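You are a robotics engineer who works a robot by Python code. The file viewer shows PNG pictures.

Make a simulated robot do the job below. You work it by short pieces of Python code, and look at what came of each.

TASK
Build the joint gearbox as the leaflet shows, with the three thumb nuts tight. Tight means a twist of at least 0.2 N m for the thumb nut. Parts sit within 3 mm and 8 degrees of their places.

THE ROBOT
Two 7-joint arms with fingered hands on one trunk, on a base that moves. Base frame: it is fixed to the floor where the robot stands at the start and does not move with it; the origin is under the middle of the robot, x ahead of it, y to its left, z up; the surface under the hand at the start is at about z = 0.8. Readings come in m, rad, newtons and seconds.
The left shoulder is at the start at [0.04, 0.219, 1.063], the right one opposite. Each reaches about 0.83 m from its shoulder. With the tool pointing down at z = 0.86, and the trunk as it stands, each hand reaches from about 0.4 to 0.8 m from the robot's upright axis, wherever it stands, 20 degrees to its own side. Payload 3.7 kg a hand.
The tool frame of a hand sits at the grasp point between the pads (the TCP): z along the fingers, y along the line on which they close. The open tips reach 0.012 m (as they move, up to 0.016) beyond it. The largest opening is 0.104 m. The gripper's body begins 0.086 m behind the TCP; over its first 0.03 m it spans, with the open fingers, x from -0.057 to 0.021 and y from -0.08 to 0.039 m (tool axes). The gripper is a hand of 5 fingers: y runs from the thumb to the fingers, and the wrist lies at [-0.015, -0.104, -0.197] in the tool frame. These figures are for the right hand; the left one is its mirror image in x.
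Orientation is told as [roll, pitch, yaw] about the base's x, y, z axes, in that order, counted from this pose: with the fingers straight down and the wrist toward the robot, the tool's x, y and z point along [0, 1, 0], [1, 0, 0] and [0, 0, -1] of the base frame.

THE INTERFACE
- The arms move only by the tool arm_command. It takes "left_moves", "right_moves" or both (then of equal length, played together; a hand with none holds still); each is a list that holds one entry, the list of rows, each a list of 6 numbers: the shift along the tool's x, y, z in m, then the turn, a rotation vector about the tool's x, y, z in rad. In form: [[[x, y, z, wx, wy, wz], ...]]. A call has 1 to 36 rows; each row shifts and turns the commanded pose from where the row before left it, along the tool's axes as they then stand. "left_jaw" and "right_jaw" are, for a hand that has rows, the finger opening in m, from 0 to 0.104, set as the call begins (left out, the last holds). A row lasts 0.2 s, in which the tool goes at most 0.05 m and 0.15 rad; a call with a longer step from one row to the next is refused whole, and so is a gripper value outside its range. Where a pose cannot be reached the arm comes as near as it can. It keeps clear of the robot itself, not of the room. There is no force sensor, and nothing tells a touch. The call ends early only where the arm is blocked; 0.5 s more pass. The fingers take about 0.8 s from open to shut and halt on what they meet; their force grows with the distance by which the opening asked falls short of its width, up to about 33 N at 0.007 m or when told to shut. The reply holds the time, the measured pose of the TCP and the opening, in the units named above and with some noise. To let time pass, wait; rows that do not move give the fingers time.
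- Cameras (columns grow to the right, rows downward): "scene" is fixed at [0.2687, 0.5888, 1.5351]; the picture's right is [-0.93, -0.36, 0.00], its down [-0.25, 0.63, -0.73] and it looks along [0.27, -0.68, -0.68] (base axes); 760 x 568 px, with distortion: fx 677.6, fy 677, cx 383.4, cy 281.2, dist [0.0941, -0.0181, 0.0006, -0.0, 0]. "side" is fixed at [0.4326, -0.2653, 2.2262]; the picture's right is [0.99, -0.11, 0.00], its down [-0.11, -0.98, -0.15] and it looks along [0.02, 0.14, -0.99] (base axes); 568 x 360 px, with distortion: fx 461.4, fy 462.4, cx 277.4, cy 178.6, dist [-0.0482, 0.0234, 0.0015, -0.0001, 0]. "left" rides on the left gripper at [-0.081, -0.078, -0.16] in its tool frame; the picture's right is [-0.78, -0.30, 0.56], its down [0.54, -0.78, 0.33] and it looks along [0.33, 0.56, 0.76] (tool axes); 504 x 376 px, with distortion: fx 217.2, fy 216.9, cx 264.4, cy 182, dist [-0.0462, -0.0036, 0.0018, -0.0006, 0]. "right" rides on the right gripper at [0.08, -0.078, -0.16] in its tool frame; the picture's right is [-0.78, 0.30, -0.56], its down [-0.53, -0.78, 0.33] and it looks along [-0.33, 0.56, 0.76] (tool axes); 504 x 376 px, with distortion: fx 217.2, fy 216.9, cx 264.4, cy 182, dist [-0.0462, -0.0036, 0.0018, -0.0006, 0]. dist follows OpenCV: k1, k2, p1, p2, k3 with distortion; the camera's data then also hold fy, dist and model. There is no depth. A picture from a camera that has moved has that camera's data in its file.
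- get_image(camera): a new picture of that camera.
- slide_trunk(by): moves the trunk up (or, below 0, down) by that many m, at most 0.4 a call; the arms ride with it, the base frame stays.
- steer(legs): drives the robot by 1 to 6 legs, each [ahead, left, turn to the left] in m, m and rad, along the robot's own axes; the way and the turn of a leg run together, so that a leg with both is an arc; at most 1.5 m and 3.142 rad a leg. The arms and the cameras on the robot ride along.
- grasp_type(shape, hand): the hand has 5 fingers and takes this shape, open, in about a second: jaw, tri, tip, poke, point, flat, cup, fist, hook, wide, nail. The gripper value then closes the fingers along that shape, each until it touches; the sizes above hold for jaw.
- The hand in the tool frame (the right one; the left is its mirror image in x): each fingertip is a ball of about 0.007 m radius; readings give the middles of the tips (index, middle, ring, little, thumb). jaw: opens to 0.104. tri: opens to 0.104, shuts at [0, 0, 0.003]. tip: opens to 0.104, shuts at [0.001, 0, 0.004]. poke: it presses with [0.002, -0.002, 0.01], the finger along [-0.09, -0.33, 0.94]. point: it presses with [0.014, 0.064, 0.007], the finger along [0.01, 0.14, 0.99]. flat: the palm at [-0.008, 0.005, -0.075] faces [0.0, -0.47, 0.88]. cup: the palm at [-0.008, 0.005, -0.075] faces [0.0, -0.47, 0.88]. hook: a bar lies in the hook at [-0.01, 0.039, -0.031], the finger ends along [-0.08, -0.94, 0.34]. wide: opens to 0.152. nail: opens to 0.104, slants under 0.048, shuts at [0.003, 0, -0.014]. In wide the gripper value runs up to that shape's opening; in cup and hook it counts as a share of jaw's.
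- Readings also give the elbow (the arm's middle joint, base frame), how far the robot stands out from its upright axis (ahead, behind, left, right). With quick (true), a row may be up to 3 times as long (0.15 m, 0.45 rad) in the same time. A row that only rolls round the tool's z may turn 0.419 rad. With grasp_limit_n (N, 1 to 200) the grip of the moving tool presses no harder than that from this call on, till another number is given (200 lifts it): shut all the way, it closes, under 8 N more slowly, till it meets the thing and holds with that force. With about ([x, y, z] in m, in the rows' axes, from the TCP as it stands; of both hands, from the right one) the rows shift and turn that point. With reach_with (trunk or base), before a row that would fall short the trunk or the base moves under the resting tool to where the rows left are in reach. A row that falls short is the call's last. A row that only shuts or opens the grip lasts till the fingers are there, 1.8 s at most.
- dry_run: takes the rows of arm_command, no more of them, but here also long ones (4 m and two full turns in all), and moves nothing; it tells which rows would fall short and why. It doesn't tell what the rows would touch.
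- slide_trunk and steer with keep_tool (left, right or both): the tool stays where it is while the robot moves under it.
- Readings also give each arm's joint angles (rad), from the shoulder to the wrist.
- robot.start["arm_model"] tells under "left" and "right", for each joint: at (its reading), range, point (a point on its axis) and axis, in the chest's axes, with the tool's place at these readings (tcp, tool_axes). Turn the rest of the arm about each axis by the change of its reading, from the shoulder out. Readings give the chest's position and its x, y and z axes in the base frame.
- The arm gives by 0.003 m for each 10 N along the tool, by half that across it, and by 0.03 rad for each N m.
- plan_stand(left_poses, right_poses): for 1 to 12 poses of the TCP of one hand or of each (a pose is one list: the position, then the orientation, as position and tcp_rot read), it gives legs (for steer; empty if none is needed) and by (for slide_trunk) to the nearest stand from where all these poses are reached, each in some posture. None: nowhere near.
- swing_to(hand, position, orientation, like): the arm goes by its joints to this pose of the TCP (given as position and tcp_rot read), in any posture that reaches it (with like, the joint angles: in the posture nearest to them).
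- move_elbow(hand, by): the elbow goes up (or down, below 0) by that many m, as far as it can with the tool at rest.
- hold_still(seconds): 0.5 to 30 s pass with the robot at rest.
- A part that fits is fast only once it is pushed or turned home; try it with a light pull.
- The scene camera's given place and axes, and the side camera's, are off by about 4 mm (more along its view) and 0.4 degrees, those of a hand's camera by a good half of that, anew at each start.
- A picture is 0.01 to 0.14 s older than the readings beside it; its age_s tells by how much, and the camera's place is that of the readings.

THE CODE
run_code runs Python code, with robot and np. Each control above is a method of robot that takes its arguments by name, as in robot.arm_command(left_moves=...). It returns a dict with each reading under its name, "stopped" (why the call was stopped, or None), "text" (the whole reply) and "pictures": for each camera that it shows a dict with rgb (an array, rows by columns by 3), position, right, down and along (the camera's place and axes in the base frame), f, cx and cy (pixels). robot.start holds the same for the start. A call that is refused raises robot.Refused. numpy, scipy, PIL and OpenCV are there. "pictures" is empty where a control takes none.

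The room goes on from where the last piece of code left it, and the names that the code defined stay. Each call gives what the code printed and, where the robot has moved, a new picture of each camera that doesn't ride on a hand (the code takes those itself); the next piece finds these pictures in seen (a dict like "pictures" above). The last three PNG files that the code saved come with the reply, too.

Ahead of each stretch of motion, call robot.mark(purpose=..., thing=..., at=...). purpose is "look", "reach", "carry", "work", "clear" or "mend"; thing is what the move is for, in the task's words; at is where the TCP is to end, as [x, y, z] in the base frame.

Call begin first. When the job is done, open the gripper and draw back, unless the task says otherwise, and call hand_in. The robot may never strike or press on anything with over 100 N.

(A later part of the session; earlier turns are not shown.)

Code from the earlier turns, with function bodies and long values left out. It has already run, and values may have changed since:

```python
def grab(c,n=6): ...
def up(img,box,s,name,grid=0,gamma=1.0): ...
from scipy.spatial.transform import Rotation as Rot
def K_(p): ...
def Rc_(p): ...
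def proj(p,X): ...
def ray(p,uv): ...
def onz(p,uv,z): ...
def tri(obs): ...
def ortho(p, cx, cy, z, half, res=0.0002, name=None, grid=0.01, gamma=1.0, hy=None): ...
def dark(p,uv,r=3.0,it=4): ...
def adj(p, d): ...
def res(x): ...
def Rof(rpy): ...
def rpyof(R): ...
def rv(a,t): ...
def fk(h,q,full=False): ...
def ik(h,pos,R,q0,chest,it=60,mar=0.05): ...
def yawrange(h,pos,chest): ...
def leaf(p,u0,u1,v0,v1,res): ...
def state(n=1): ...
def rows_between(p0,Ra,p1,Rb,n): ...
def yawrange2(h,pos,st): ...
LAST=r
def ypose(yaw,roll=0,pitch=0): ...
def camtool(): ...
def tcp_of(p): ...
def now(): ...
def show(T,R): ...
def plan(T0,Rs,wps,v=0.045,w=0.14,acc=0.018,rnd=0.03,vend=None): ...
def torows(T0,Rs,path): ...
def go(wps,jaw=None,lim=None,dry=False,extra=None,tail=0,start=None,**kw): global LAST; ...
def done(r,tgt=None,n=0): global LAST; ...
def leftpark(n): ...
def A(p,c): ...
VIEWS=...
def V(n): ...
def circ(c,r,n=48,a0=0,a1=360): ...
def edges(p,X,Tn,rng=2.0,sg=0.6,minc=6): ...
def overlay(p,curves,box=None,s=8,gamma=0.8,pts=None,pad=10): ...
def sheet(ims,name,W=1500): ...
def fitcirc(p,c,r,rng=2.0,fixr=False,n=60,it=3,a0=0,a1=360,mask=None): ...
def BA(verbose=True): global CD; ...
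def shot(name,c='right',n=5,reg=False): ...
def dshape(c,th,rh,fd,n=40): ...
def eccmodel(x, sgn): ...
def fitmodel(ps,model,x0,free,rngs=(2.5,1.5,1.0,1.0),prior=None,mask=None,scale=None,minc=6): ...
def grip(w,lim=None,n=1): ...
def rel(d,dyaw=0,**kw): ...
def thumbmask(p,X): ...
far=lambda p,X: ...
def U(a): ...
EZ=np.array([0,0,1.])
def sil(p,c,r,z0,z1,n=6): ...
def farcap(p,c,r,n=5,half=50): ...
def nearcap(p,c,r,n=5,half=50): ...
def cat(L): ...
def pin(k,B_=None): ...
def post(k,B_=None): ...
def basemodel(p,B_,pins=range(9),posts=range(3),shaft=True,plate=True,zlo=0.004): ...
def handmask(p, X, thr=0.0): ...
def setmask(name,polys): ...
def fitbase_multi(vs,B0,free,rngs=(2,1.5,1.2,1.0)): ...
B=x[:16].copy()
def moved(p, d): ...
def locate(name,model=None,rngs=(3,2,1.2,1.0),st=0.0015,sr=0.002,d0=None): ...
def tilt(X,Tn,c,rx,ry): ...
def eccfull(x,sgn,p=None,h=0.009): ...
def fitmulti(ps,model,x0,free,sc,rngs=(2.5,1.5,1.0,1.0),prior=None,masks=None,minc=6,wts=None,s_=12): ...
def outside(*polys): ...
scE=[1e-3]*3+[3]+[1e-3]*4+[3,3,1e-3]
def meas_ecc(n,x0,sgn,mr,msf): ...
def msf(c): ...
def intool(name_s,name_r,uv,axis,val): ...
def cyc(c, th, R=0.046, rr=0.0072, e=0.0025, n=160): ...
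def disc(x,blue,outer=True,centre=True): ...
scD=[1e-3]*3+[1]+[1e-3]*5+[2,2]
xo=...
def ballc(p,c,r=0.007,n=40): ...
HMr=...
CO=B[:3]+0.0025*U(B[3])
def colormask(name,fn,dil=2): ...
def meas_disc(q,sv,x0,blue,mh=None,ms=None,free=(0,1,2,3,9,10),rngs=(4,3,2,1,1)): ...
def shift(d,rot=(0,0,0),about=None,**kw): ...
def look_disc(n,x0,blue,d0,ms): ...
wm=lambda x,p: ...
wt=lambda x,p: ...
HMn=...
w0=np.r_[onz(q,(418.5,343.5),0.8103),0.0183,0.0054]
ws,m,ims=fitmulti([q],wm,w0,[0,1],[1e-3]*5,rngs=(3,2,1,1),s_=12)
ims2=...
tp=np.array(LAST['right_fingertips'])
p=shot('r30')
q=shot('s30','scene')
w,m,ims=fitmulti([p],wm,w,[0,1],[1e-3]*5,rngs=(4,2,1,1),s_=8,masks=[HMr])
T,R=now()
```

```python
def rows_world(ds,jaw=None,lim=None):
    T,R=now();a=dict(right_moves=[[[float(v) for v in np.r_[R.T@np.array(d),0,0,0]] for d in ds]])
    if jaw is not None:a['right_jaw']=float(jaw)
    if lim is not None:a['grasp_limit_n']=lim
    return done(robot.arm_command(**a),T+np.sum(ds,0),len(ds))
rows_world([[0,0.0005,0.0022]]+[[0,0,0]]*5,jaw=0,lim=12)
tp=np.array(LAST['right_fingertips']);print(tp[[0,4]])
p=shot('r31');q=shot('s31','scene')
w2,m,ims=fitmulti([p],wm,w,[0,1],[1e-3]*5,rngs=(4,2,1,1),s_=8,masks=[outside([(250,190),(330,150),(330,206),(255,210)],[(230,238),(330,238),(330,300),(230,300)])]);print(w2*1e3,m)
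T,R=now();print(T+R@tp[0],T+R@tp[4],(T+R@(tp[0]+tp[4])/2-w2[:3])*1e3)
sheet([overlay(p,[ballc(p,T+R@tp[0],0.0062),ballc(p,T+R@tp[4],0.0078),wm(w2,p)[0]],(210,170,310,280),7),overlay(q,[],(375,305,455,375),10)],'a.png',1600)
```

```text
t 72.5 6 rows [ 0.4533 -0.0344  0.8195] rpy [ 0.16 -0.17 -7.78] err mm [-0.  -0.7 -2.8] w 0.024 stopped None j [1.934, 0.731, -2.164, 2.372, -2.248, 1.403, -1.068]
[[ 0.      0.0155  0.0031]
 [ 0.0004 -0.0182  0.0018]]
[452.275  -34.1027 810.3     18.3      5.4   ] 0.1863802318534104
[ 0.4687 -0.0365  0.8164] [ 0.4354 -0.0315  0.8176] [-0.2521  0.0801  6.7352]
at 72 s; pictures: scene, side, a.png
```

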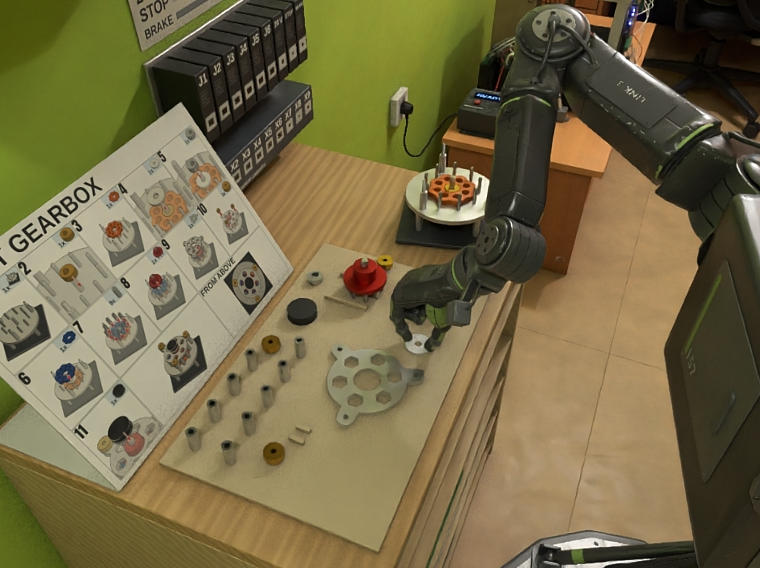

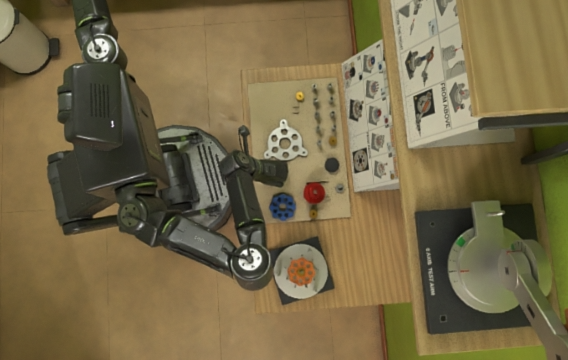

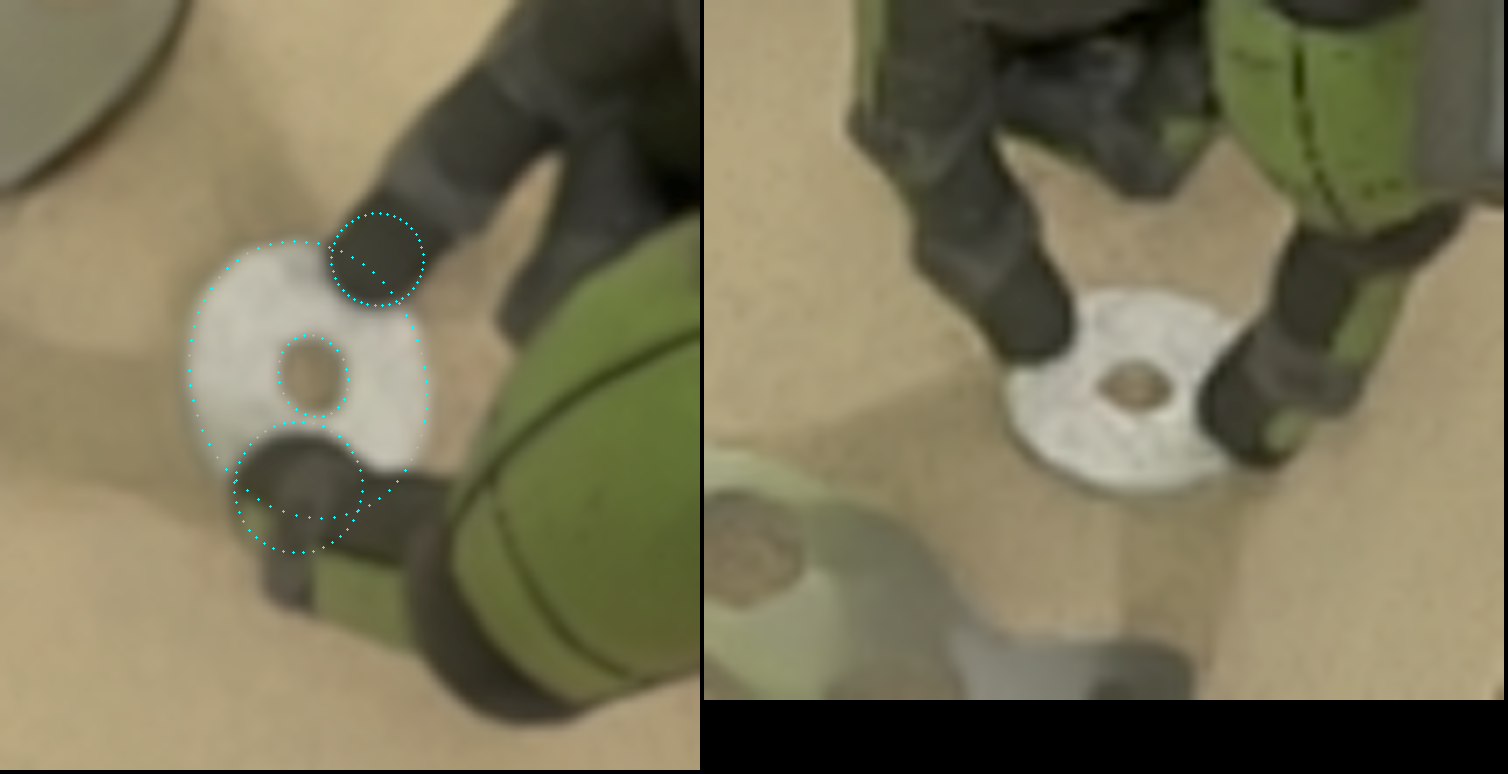

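```python
robot.mark(purpose='carry',thing='white washer',at=[0.497,-0.337,0.91])
rows_world([[0,0,d] for d in (0.002,0.003,0.004,0.004,0.002)])
tp=np.array(LAST['right_fingertips']);print(tp[[0,4]])
p=shot('r32');q=shot('s32','scene')
T,R=now()
HMt=outside([(254,200),(262,190),(330,150),(330,206),(272,208),(268,217),(256,215)],[(240,240),(246,230),(258,229),(264,236),(330,236),(330,300),(230,300)])
w3,m,ims=fitmulti([p],wt,np.r_[T+[-0.001,0,-0.0092],0.0183,0.0054,0,0],[0,1,2,5,6],[1e-3]*5+[3,3],rngs=(3,2,1,1),s_=12,masks=[HMt]);print(w3[:3]*1e3,w3[5:],m,R.T@(w3[:3]-T))
sheet(ims+[overlay(q,[wt(w3,q)[0]],(375,295,455,365),10)],'a.png',1500)
```

```text
t 73.8 5 rows [ 0.4534 -0.034   0.832 ] rpy [ 0.09 -0.14 -7.81] err mm [ 0.   0.5 -2.5] w 0.0167 stopped None j [1.965, 0.744, -2.143, 2.381, -2.204, 1.41, -1.094]
[[ 0.0013  0.0139  0.0041]
 [ 0.     -0.0182  0.0037]]
[450.4041 -32.3745 822.6544] [-10.7515   0.8897] 0.13190143614922925 [ 0.0011 -0.0032  0.0093]
at 74 s; pictures: scene, side, a.png
```

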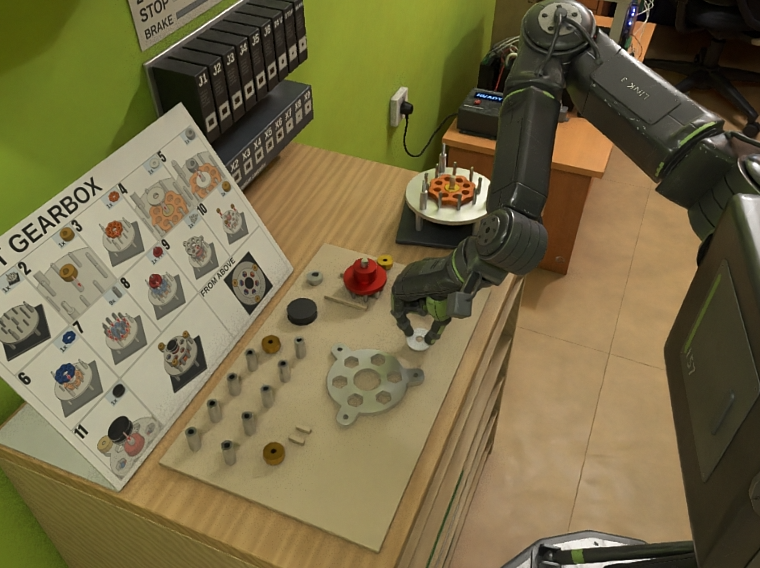

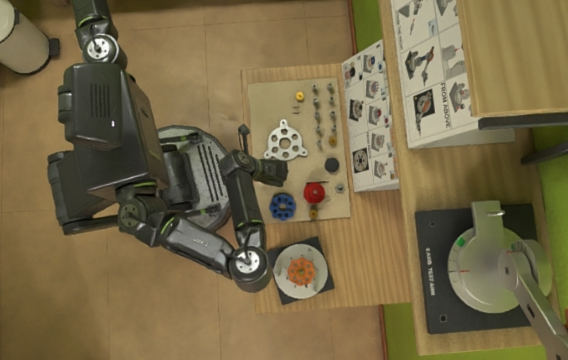

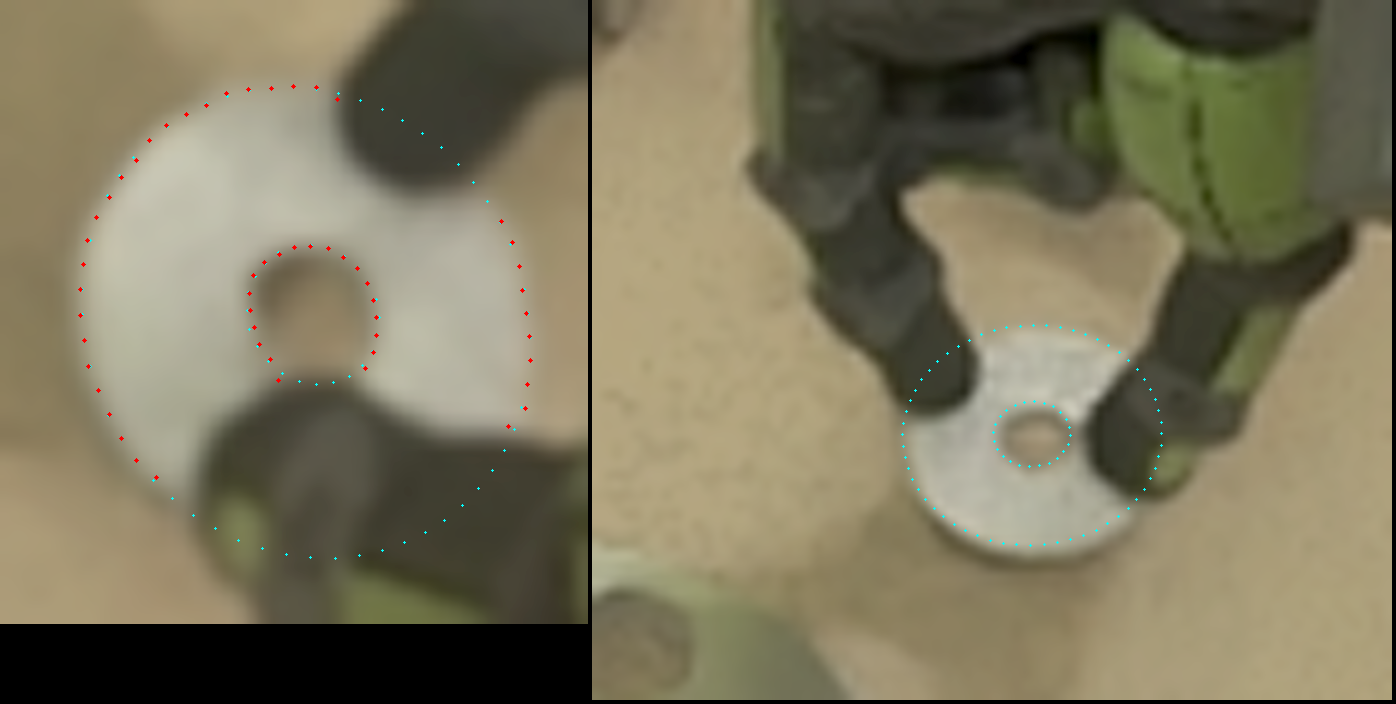

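```python
INW=R.T@(w3[:3]-T); Rt=Rot.from_rotvec(np.radians([-w3[5],-w3[6],0])).as_matrix()@R
tg=np.r_[B[:2],0.902]-Rt@INW;print(tg,show(tg,Rt))
robot.mark(purpose='carry',thing='white washer',at=[float(v) for v in tg])
go([((T[0]+0.005,T[1]-0.03,0.89),R),((0.475,-0.2,0.95),Rt),((tg[0],tg[1],0.95),Rt),(tg,Rt)],v=0.028,w=0.1,acc=0.007)
print(np.array(LAST['right_fingertips'])[[0,4]])
p=shot('r33');q=shot('s33','scene')
sheet([overlay(p,[basemodel(p,B)[0]],(130,110,340,340),4),overlay(q,[],(410,130,500,220),9)],'a.png',1700)
```

```text
[ 0.4998 -0.3403  0.9109] [ 0.4998 -0.3403  0.9109] rpy [10.86  0.43 -7.78]
t 78.3 17 rows [ 0.4968 -0.3413  0.9109] rpy [10.52  0.61 -7.99] err mm [-3. -1.  0.] w 0.017 stopped None j [2.402, 1.838, -2.098, 1.988, -1.81, 1.272, -2.576]
[[ 0.0013  0.0139  0.0041]
 [ 0.     -0.0182  0.0037]]
at 78 s; pictures: scene, side, a.png
```

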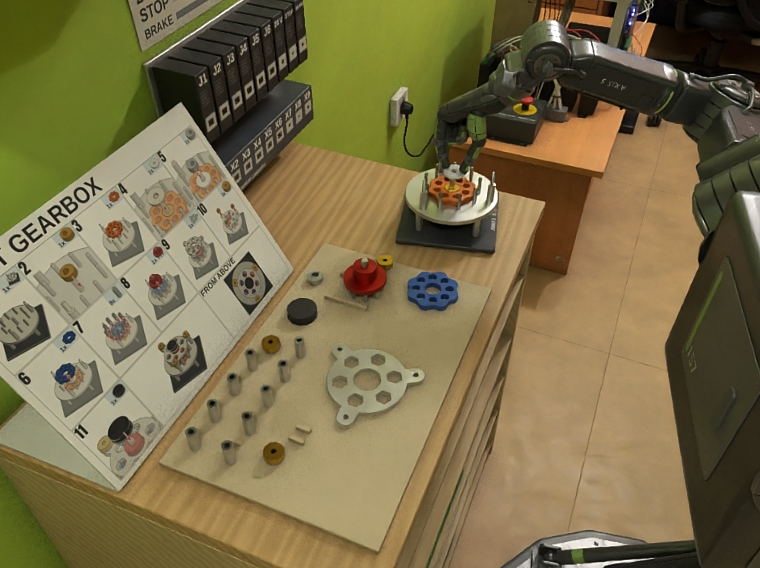

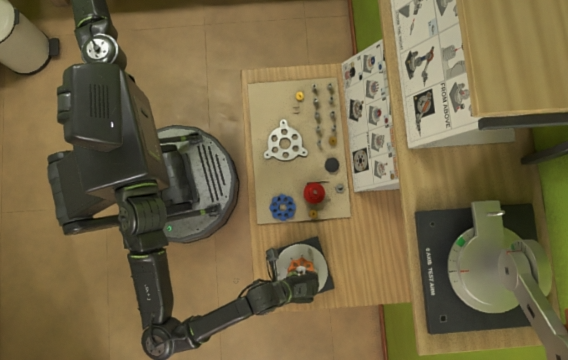

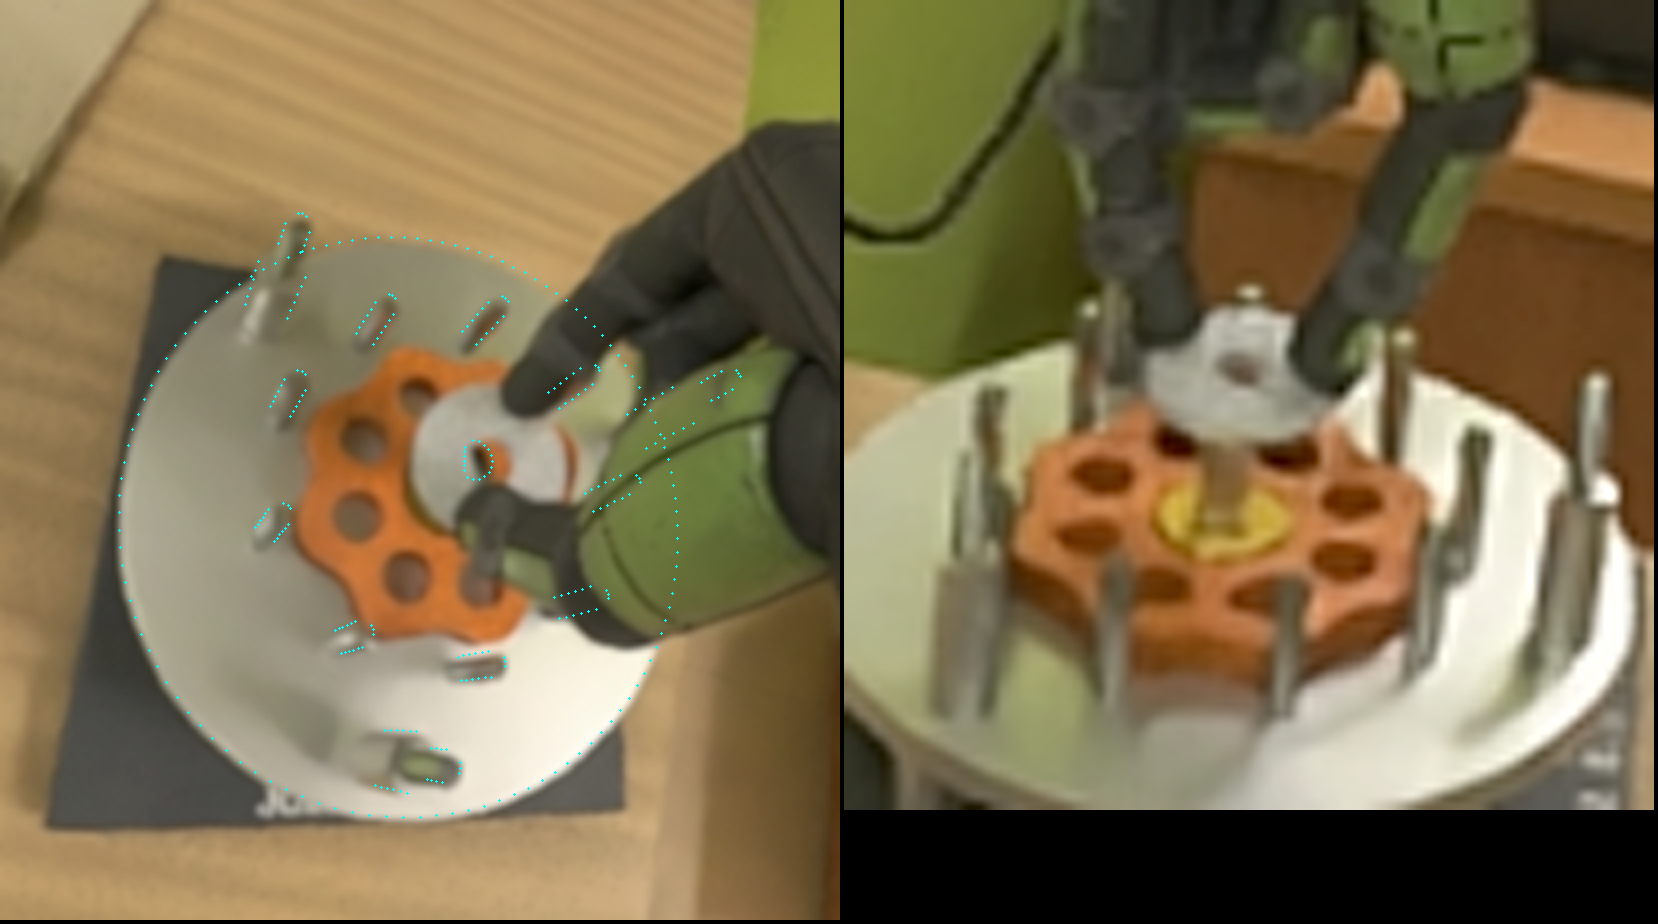

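```python
HMW=[(232,222),(240,205),(256,203),(262,190),(300,143),(330,135),(504,135),(504,376),(330,376),(285,274),(250,259),(240,242),(232,236)]
setmask('r33',[HMW])
q=locate('r33',lambda p:basemodel(p,B,shaft=False,zlo=0.01),rngs=(3,2,1.2,1),st=0.002,sr=0.001)
XO,m,ims0=fitmulti([q,V('s24')],lambda x,p:disc(x,False),np.r_[CO[:2],CO[2]+0.0095,B[3]+21.5,xo[4:9],0,0],[0,1,2,3],scD,masks=[outside(HMW),None],s_=7,rngs=(2,1.5,1,1));print('orange',(XO[:3]-CO)*1e3,XO[3]-B[3]-22.5,m)
def meas_w(q,sv,w0,free=(0,1,2,5,6)):
    c=proj(sv,w0[:3])[0]-np.array([453.5,170.5])
    ms=outside(np.array([(438,150),(450.5,150),(450.5,168.5),(438,170)])+c,np.array([(458,150),(470,150),(470,175),(458.5,175)])+c)
    w,m,ims=fitmulti([q,sv],wt,w0,free,[1e-3]*5+[3,3],rngs=(3,2,1,1),s_=14,masks=[HMt,ms]);print('washer off mm',np.round((w[:3]-B[:3])*1e3,2),'tilt',np.round(w[5:],1),round(m,2));return w,ims
T,R=now()
w4,ims=meas_w(q,V('s33'),np.r_[T+R@INW+q['d'][:3],0.0183,0.0054,0,0])
print('in hand',R.T@(w4[:3]-q['d'][:3]-T),INW)
sheet(ims+ims0,'a.png',1500)
```

```text
r33 shift mm [0.81 0.35 0.62] turn deg [ 0.01 -0.24 -0.  ] med 0.21 n 186
orange [-0.1995  0.5874  9.8104] -0.7724520687459062 0.15275290168829003
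washer off mm [-1.81 -0.85 43.24] tilt [-6.8 -4.3] 0.2
in hand [ 0.0006 -0.0027  0.0115] [ 0.0011 -0.0032  0.0093]
at 78 s; pictures: a.png
```

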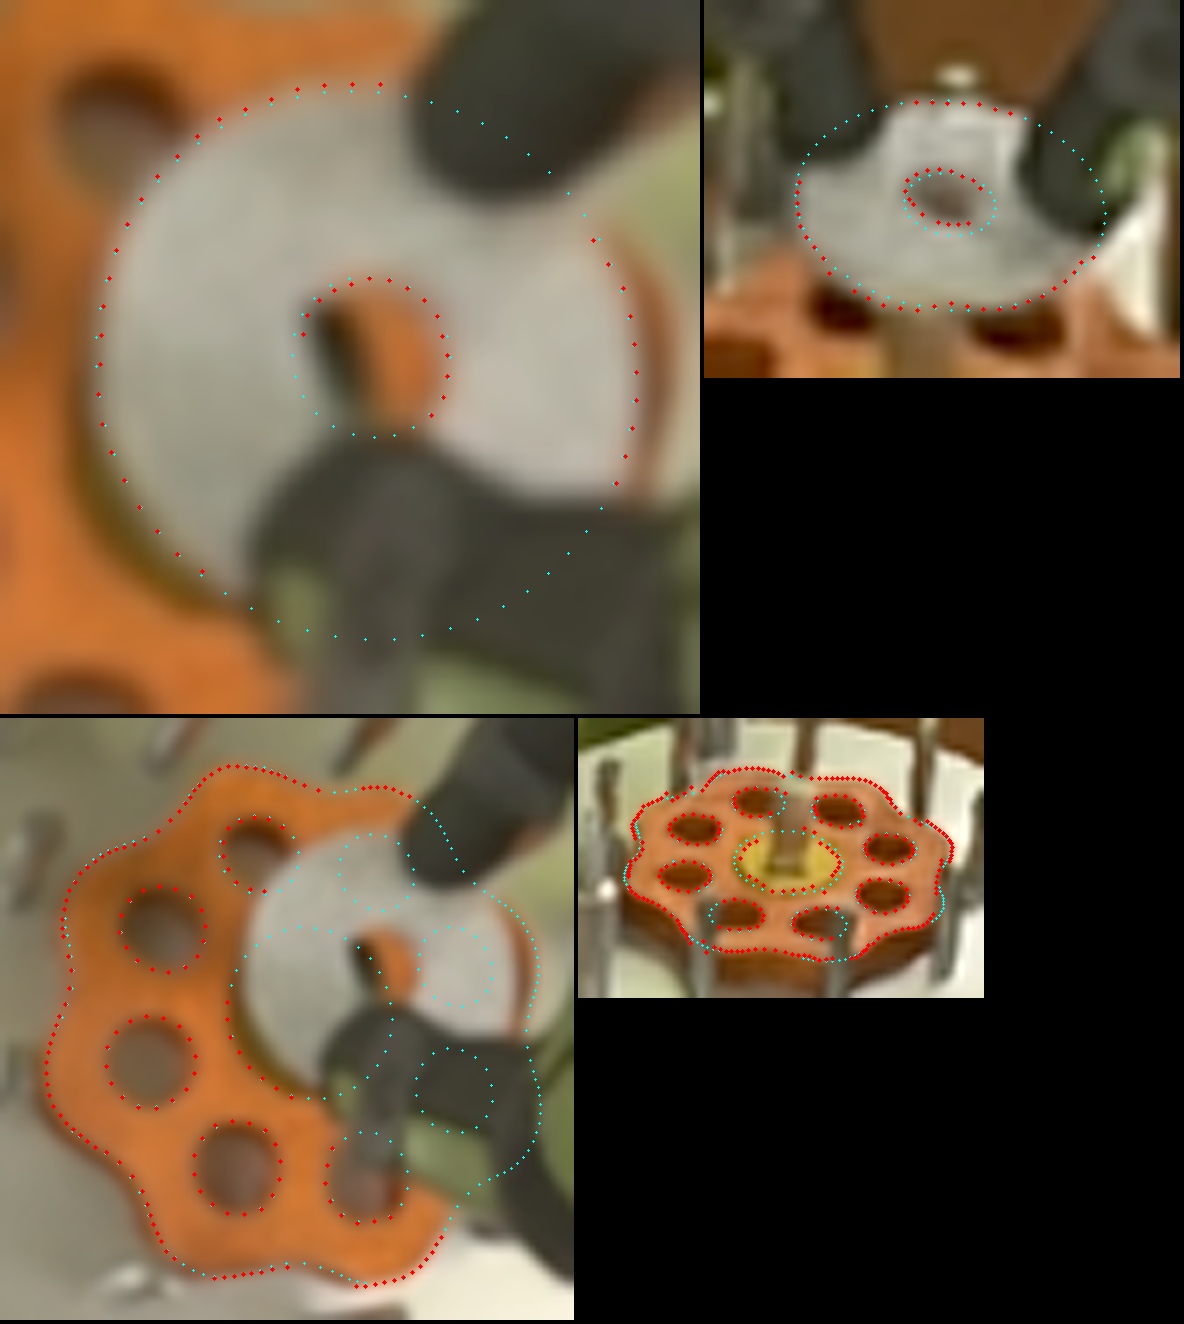

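```python
def wsil(x,p):
    # x: top centre, R, r, tiltx, tilty, thickness
    c=x[:3];cb=c-EZ*x[7]
    return tilt(*cat([farcap(p,c,x[3],30,85),nearcap(p,cb,x[3],30,85),nearcap(p,c,x[4],10,70),farcap(p,cb,x[4],10,50)]),c,x[5],x[6])
scW=[1e-3]*5+[3,3,1e-3]
def meas_w(q,sv,w0,free=(0,1,2,5,6)):
    c=proj(sv,w0[:3])[0]-np.array([453.5,170.5])
    ms=outside(np.array([(438,150),(450.5,150),(450.5,168.5),(438,170)])+c,np.array([(458,150),(470,150),(470,175),(458.5,175)])+c)
    w,m,ims=fitmulti([q,sv],wsil,w0,free,scW,rngs=(2,1.5,1,1),s_=14,masks=[HMt,ms]);print('washer off mm',np.round((w[:3]-B[:3])*1e3,2),'tilt',np.round(w[5:7],1),np.round(w[[3,4,7]]*1e3,2),round(m,2));return w,ims
for t in (0.002,0.003):
    for fr in [(0,1,2,5,6),(0,1,2,3,4,5,6)]:
        w5,ims=meas_w(q,V('s33'),np.r_[w4[:3]+[0,0,0.001],0.0183,0.0054,0,0,t],fr)
sheet(ims,'a.png',1500)
```

```text
washer off mm [-1.8  -0.81 44.49] tilt [-3.2 -4.1] [18.3  5.4  2. ] 0.16
washer off mm [-1.77 -0.91 44.4 ] tilt [-2.8 -3.6] [18.4   5.31  2.  ] 0.16
washer off mm [-1.63 -1.   44.61] tilt [-1.7 -3.3] [18.3  5.4  3. ] 0.18
washer off mm [-1.75 -1.01 44.67] tilt [-1.4 -3. ] [18.35  5.54  3.  ] 0.17
at 78 s; pictures: a.png
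```

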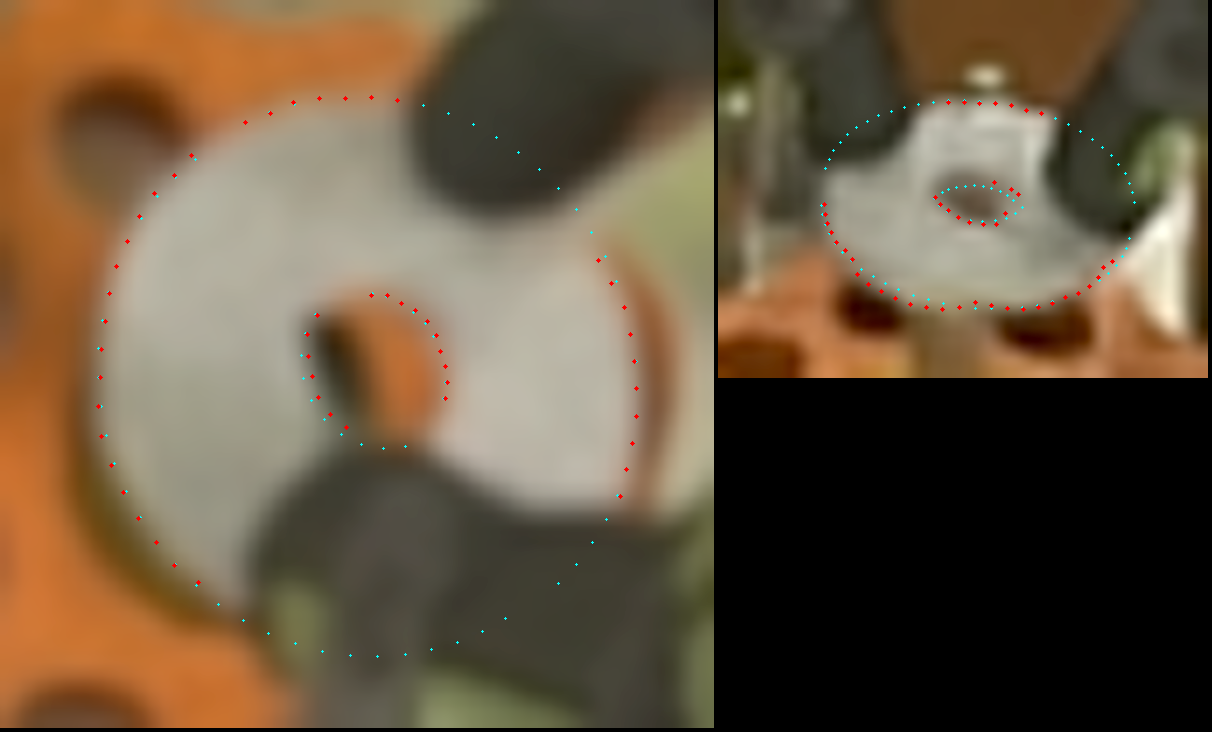

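```python
def lm_orange(p): return cat([basemodel(p,B,shaft=False,zlo=0.01),disc(XO,False,centre=False)])
shift([0.00175,0.0009,-0.0067],(1,2,0),w5[:3]-q['d'][:3],v=0.004,acc=0.003,tail=1)
def look_w(n,z,d0):
    shot('r'+n);shot('s'+n,'scene');setmask('r'+n,[HMW]);q=locate('r'+n,lm_orange,rngs=(3,2,1.2,1),st=0.002,sr=0.001,d0=d0)
    T,R=now();w,ims=meas_w(q,V('s'+n),np.r_[T+R@INW+q['d'][:3],0.01835,0.0054,0,0,0.0025]);print('in hand',R.T@(w[:3]-q['d'][:3]-T))
    sheet(ims+[overlay(V('s'+n),[],(425,145,485,205),10)],'a.png',1900);return w,q
T,R=tcp_of(VIEWS['r33'][0]);INW=R.T@(w5[:3]-q['d'][:3]-T);print(INW)
w6,q=look_w('34',0,q['d'])
```

```text
t 79.2 4 rows [ 0.4996 -0.3404  0.9054] rpy [11.58  2.45 -8.05] err mm [0.7 0.2 1.4] w 0.017 stopped None j [2.391, 1.817, -2.114, 1.955, -1.778, 1.262, -2.58]
[ 0.0007 -0.0027  0.0101]
r34 shift mm [ 0.12 -0.38  0.18] turn deg [-0.   -0.   -0.01] med 0.2 n 335
washer off mm [ 0.1  -0.64 39.03] tilt [-0.7 -0.9] [18.35  5.4   2.5 ] 0.2
in hand [ 0.0007 -0.0027  0.01  ]
at 79 s; pictures: scene, side, a.png
```

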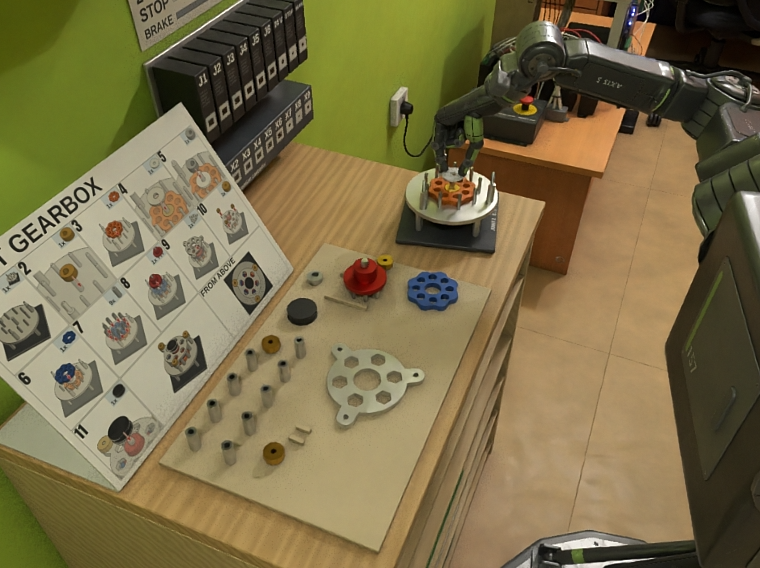

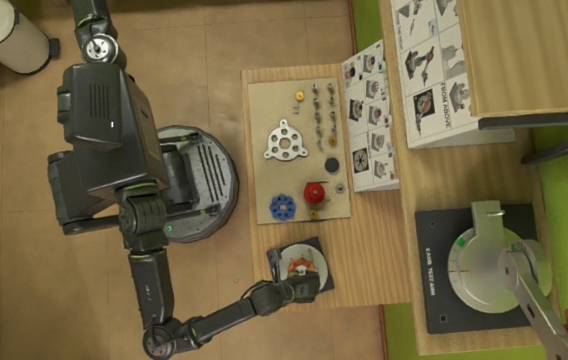

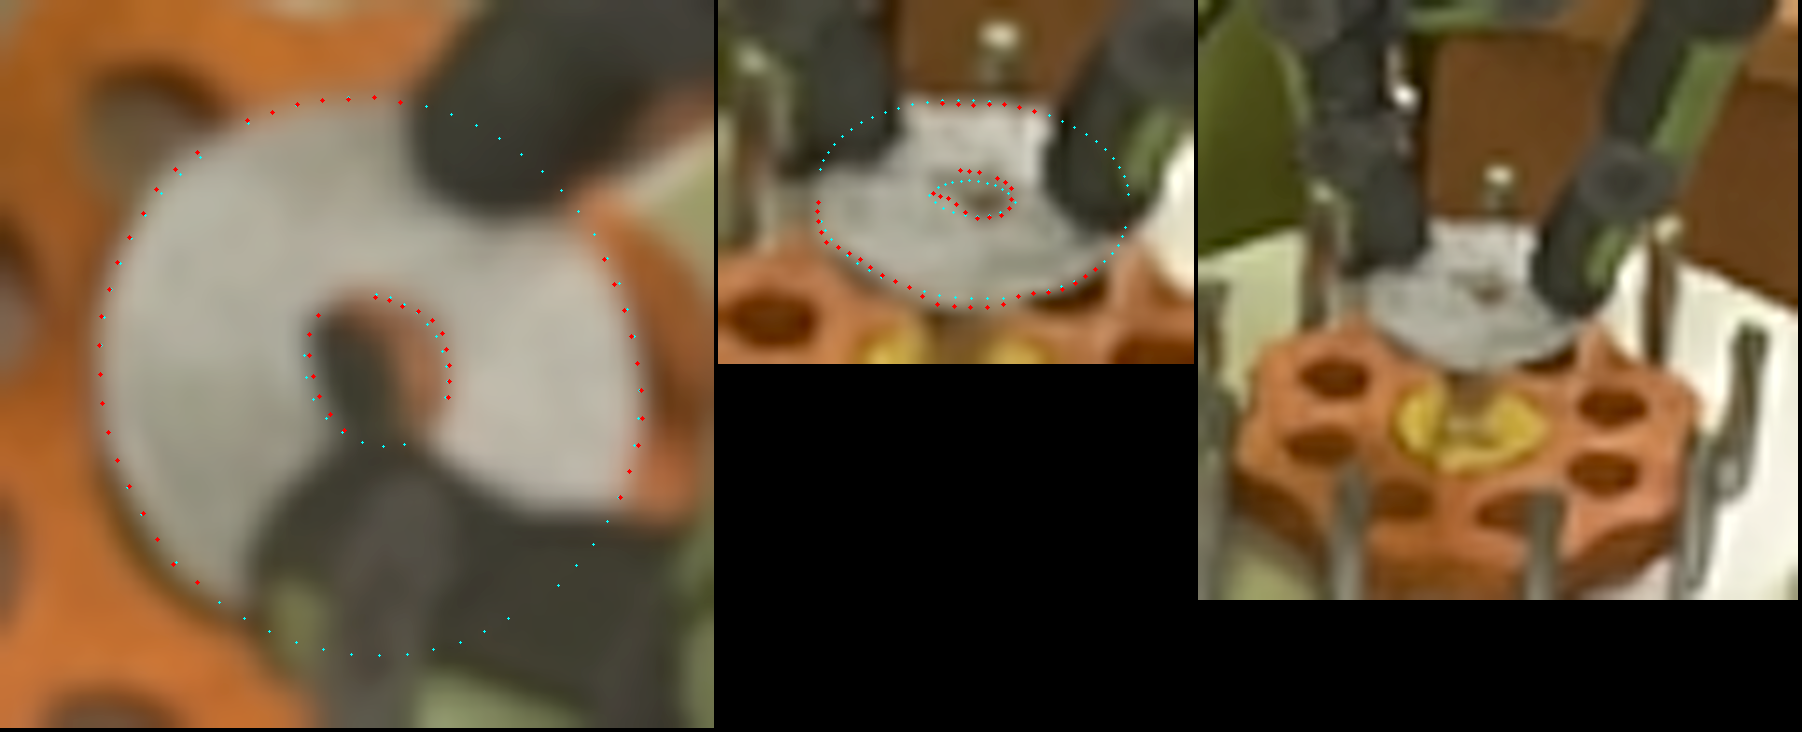

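```python
shift([-0.0001,0.0003,-0.009],(0,0,0),v=0.0025,acc=0.0025,tail=1)
w6,q=look_w('35',0,q['d'])
```

```text
t 80.3 5 rows [ 0.4995 -0.3403  0.8974] rpy [11.43  2.5  -7.99] err mm [ 0.  -0.2  1. ] w 0.017 stopped None j [2.375, 1.824, -2.126, 1.96, -1.791, 1.237, -2.576]
r35 shift mm [-0.   -0.03 -0.73] turn deg [ 0.   -0.01  0.11] med 0.2 n 327
washer off mm [ 0.11 -0.09 30.22] tilt [-1.5  1. ] [18.35  5.4   2.5 ] 0.12
in hand [ 0.0009 -0.0025  0.0098]
at 80 s; pictures: scene, side, a.png
```

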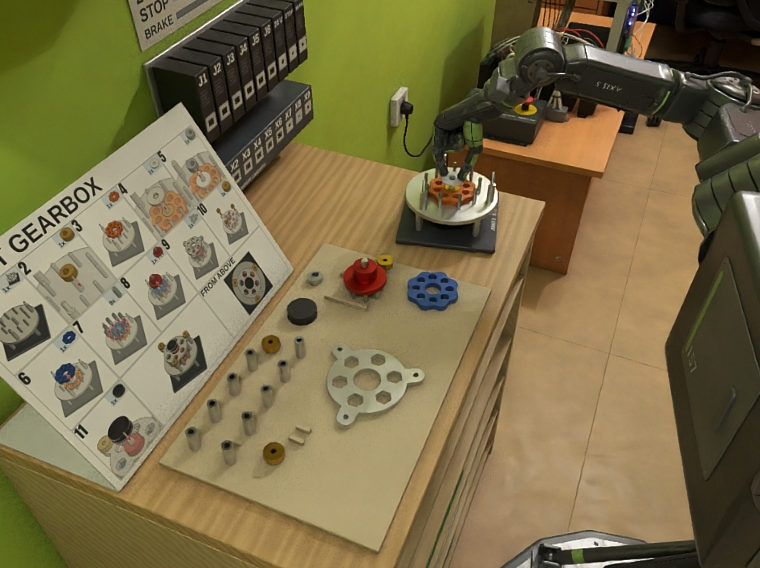

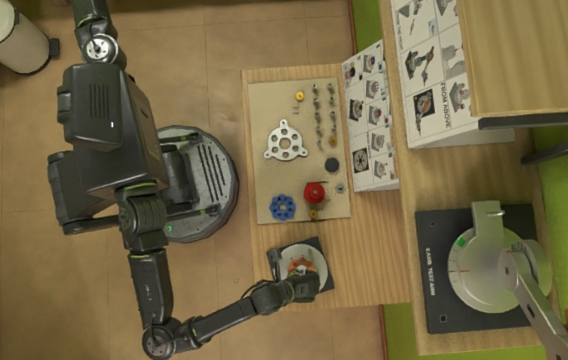

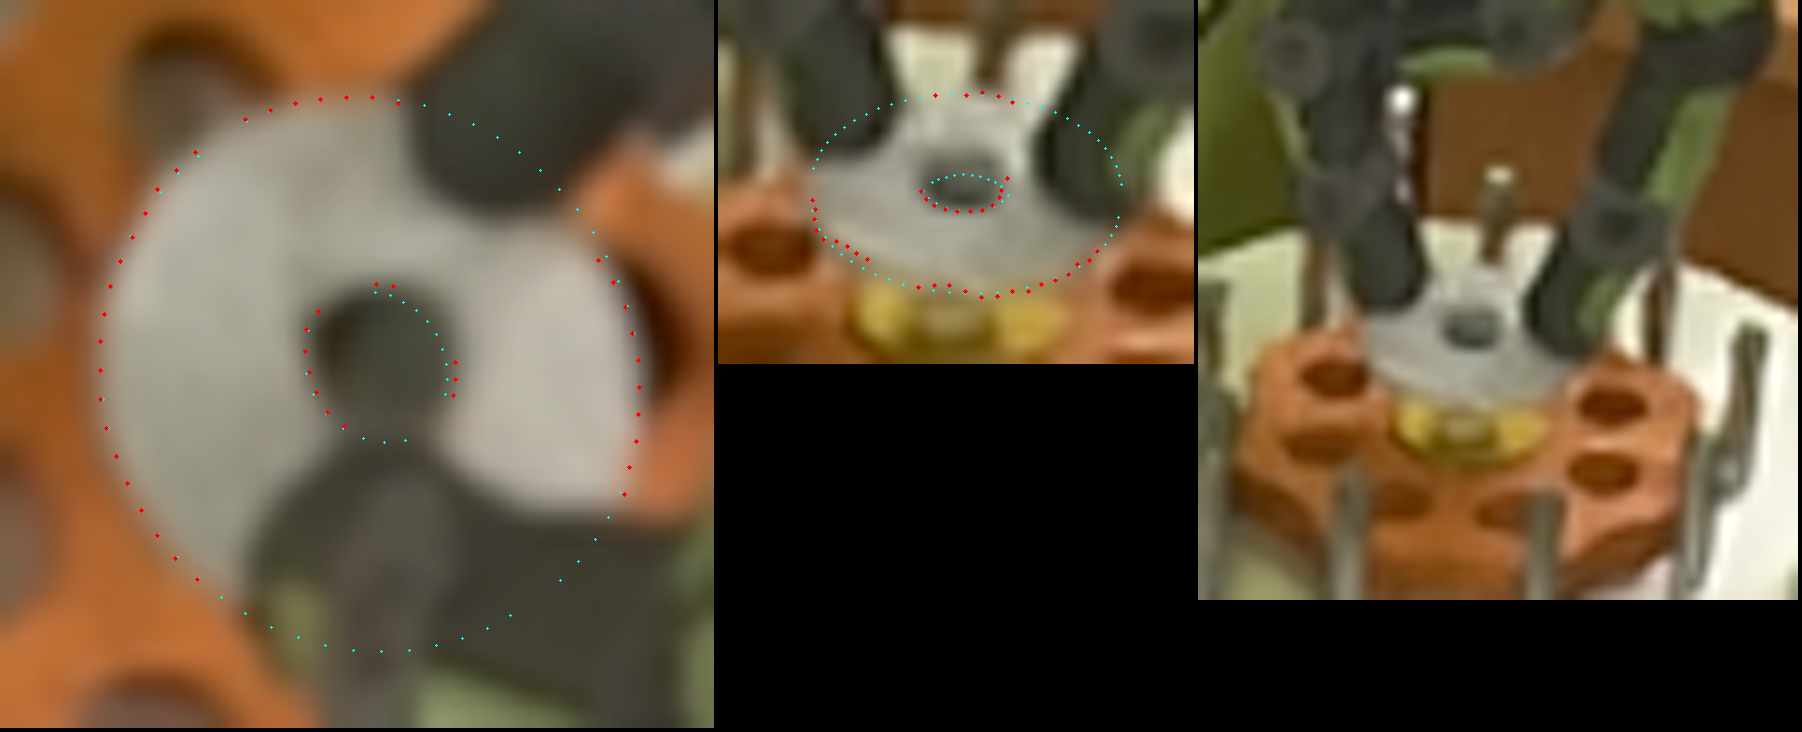

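```python
shift([0,0,-0.0148],(0,0,0),v=0.005,acc=0.003)
robot.mark(purpose='clear',thing='white washer',at=[0.5,-0.34,0.95])
grip(0.042)
shot('r36');shot('s36','scene')
pk,e=tri([(V('s5'),(364.3,259.8)),(V('r1'),(187,252)),(V('r0'),(125,173.5)),(V('r2'),(329,286))]);print('peg top',pk,e)
# x: cx,cy,zflange,Rflange,zhub,Rhub,zpeg,rpeg,zflange bottom
def red(x,p): return cat([circ([x[0],x[1],x[2]],x[3],70),circ([x[0],x[1],x[4]],x[5],40),circ([x[0],x[1],x[6]],x[7],14),nearcap(p,[x[0],x[1],x[8]],x[3],20,70)])
XR,m,ims=fitmulti([V('s5'),V('r1'),V('r0'),V('l0')],red,[pk[0],pk[1],0.835,0.032,0.858,0.018,pk[2],0.005,0.829],range(9),[1e-3]*9,rngs=(3,2.5,2,1.5,1,1),s_=10);print(XR*1e3,m)
sheet(ims+[overlay(V('s36'),[],(425,155,485,215),9)],'a.png',1700)
```

```text
t 81.5 4 rows [ 0.4998 -0.3404  0.8823] rpy [11.48  2.4  -7.98] err mm [ 0.3 -0.2 -0.3] w 0.0169 stopped None j [2.349, 1.833, -2.15, 1.962, -1.81, 1.189, -2.574]
t 82.7 0 rows [ 0.4997 -0.3406  0.8824] rpy [11.47  2.4  -7.99] err mm None w 0.0422 stopped None j [2.349, 1.833, -2.15, 1.963, -1.81, 1.19, -2.574]
peg top [ 0.5643 -0.1119  0.8672] [array([0.2, 0.6]), array([0.8, 0.3]), array([ 0.4, -0.3]), array([0.1, 0.4])]
[ 564.3387 -111.5833  835.8636   33.096   857.993    17.4331  869.4039    5.4944  833.9406] 0.2300959673687673
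at 83 s; pictures: scene, side, a.png
```

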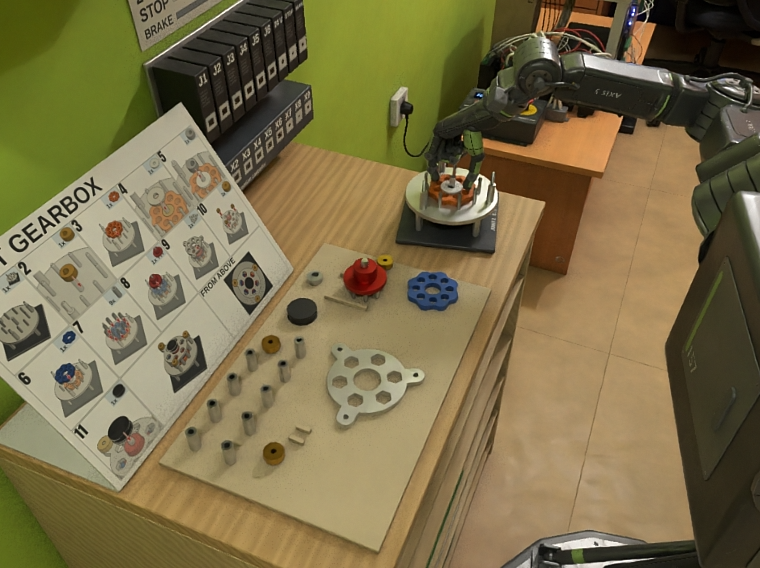

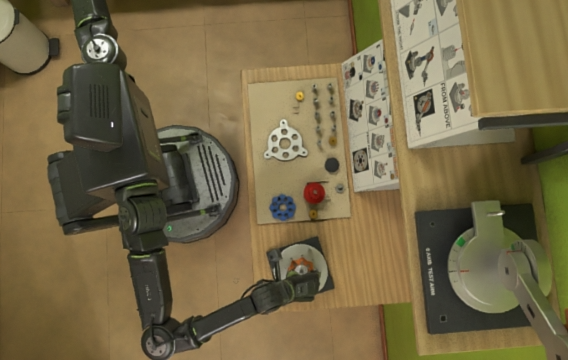

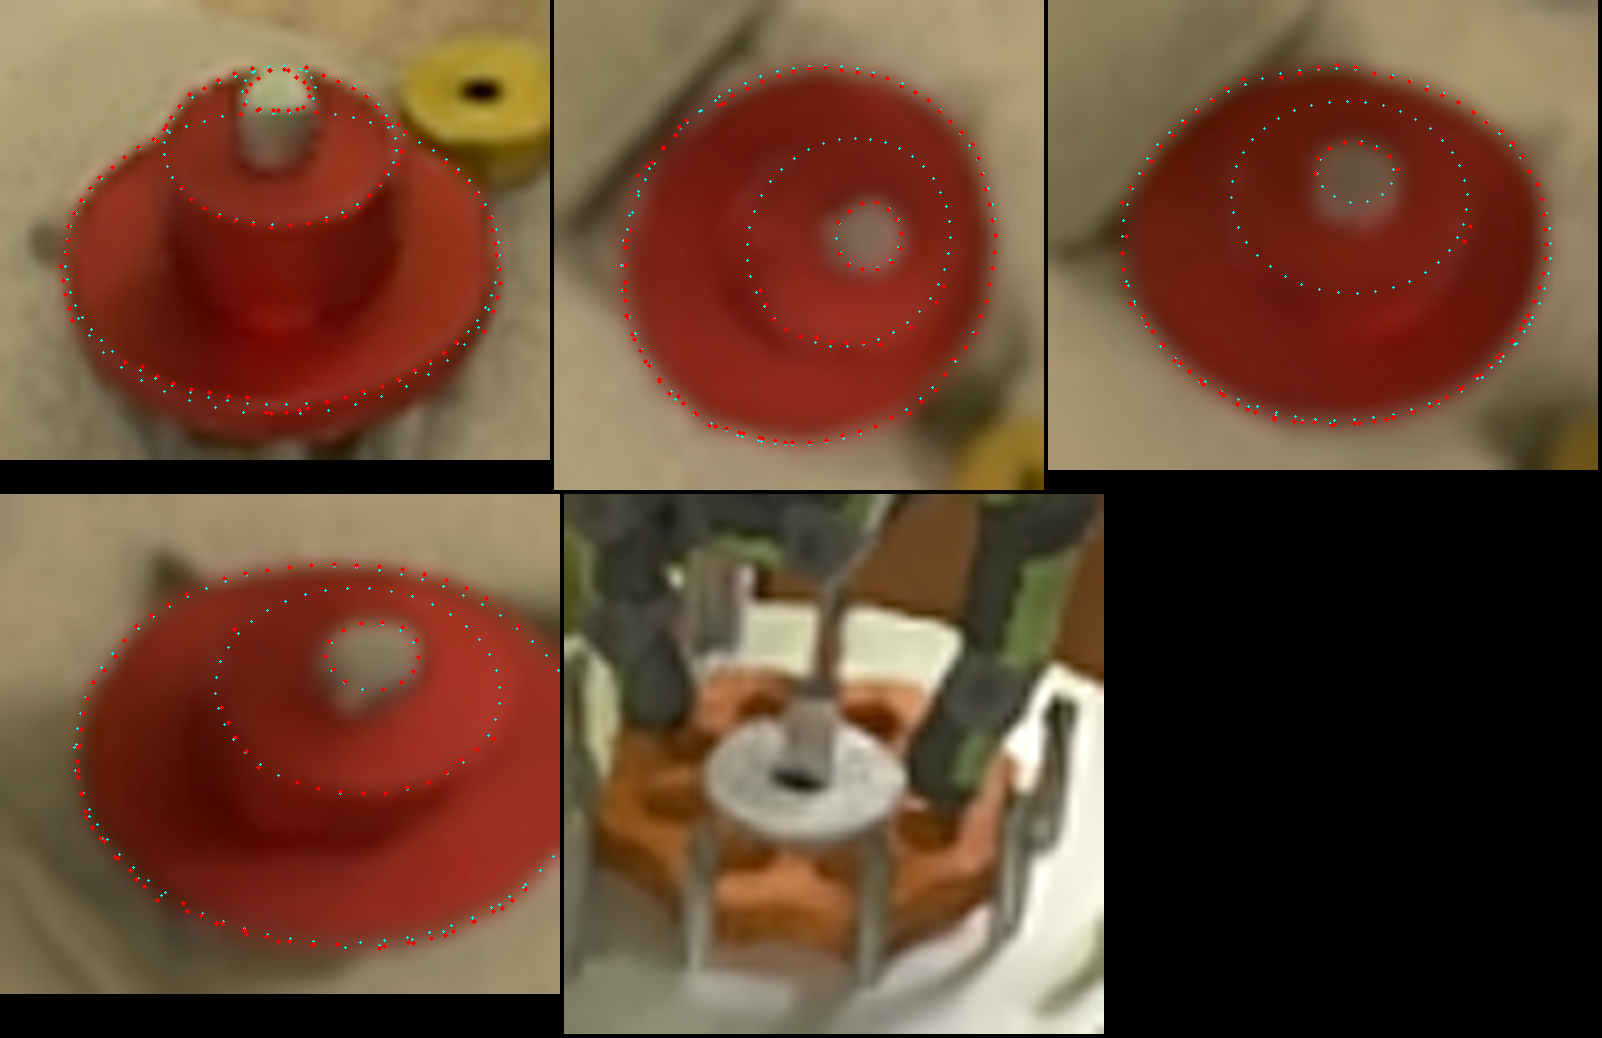

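```python
T,R=now()
robot.mark(purpose='reach',thing='grey eccentric',at=[0.6466,-0.1037,0.821])
go([(T+[0,0,0.07],R),((0.57,-0.22,0.95),-20),((0.638,-0.104,0.915),-22),((0.638,-0.104,0.882),-22)],acc=0.012)
r=done(robot.grasp_type(shape='tri',hand='right'))
p=shot('r37');q=shot('s37','scene');shot('d37','side')
xg,m,ims=fitmulti([p],lambda x,p:eccfull(x,1,p),np.r_[0.6465,-0.1062,0.8172,89,0.0052,0.0028,0.0025,0.0123,0,0,0.0097],[0,1,3],scE,s_=14,rngs=(3,2,1,1));print(xg[:4]*[1e3,1e3,1e3,1],m)
sheet(ims+[overlay(p,[],(140,140,340,340),4),overlay(q,[],(410,150,495,215),8)],'a.png',1400)
```

```text
t 85.9 11 rows [ 0.6397 -0.1039  0.8808] rpy [ -0.26  -0.13 -21.84] err mm [ 1.7  0.1 -1.2] w 0.0424 stopped None j [1.998, 0.744, -2.124, 1.698, -1.962, 1.237, -1.548]
t 86.8 0 rows [ 0.6399 -0.1043  0.8808] rpy [ -0.27  -0.12 -21.83] err mm None w 0.0963 stopped None j [1.998, 0.745, -2.124, 1.696, -1.962, 1.237, -1.55]
[ 648.253  -108.0271  817.2      84.8419] 0.14079297170988928
at 89 s; pictures: scene, side, a.png
```

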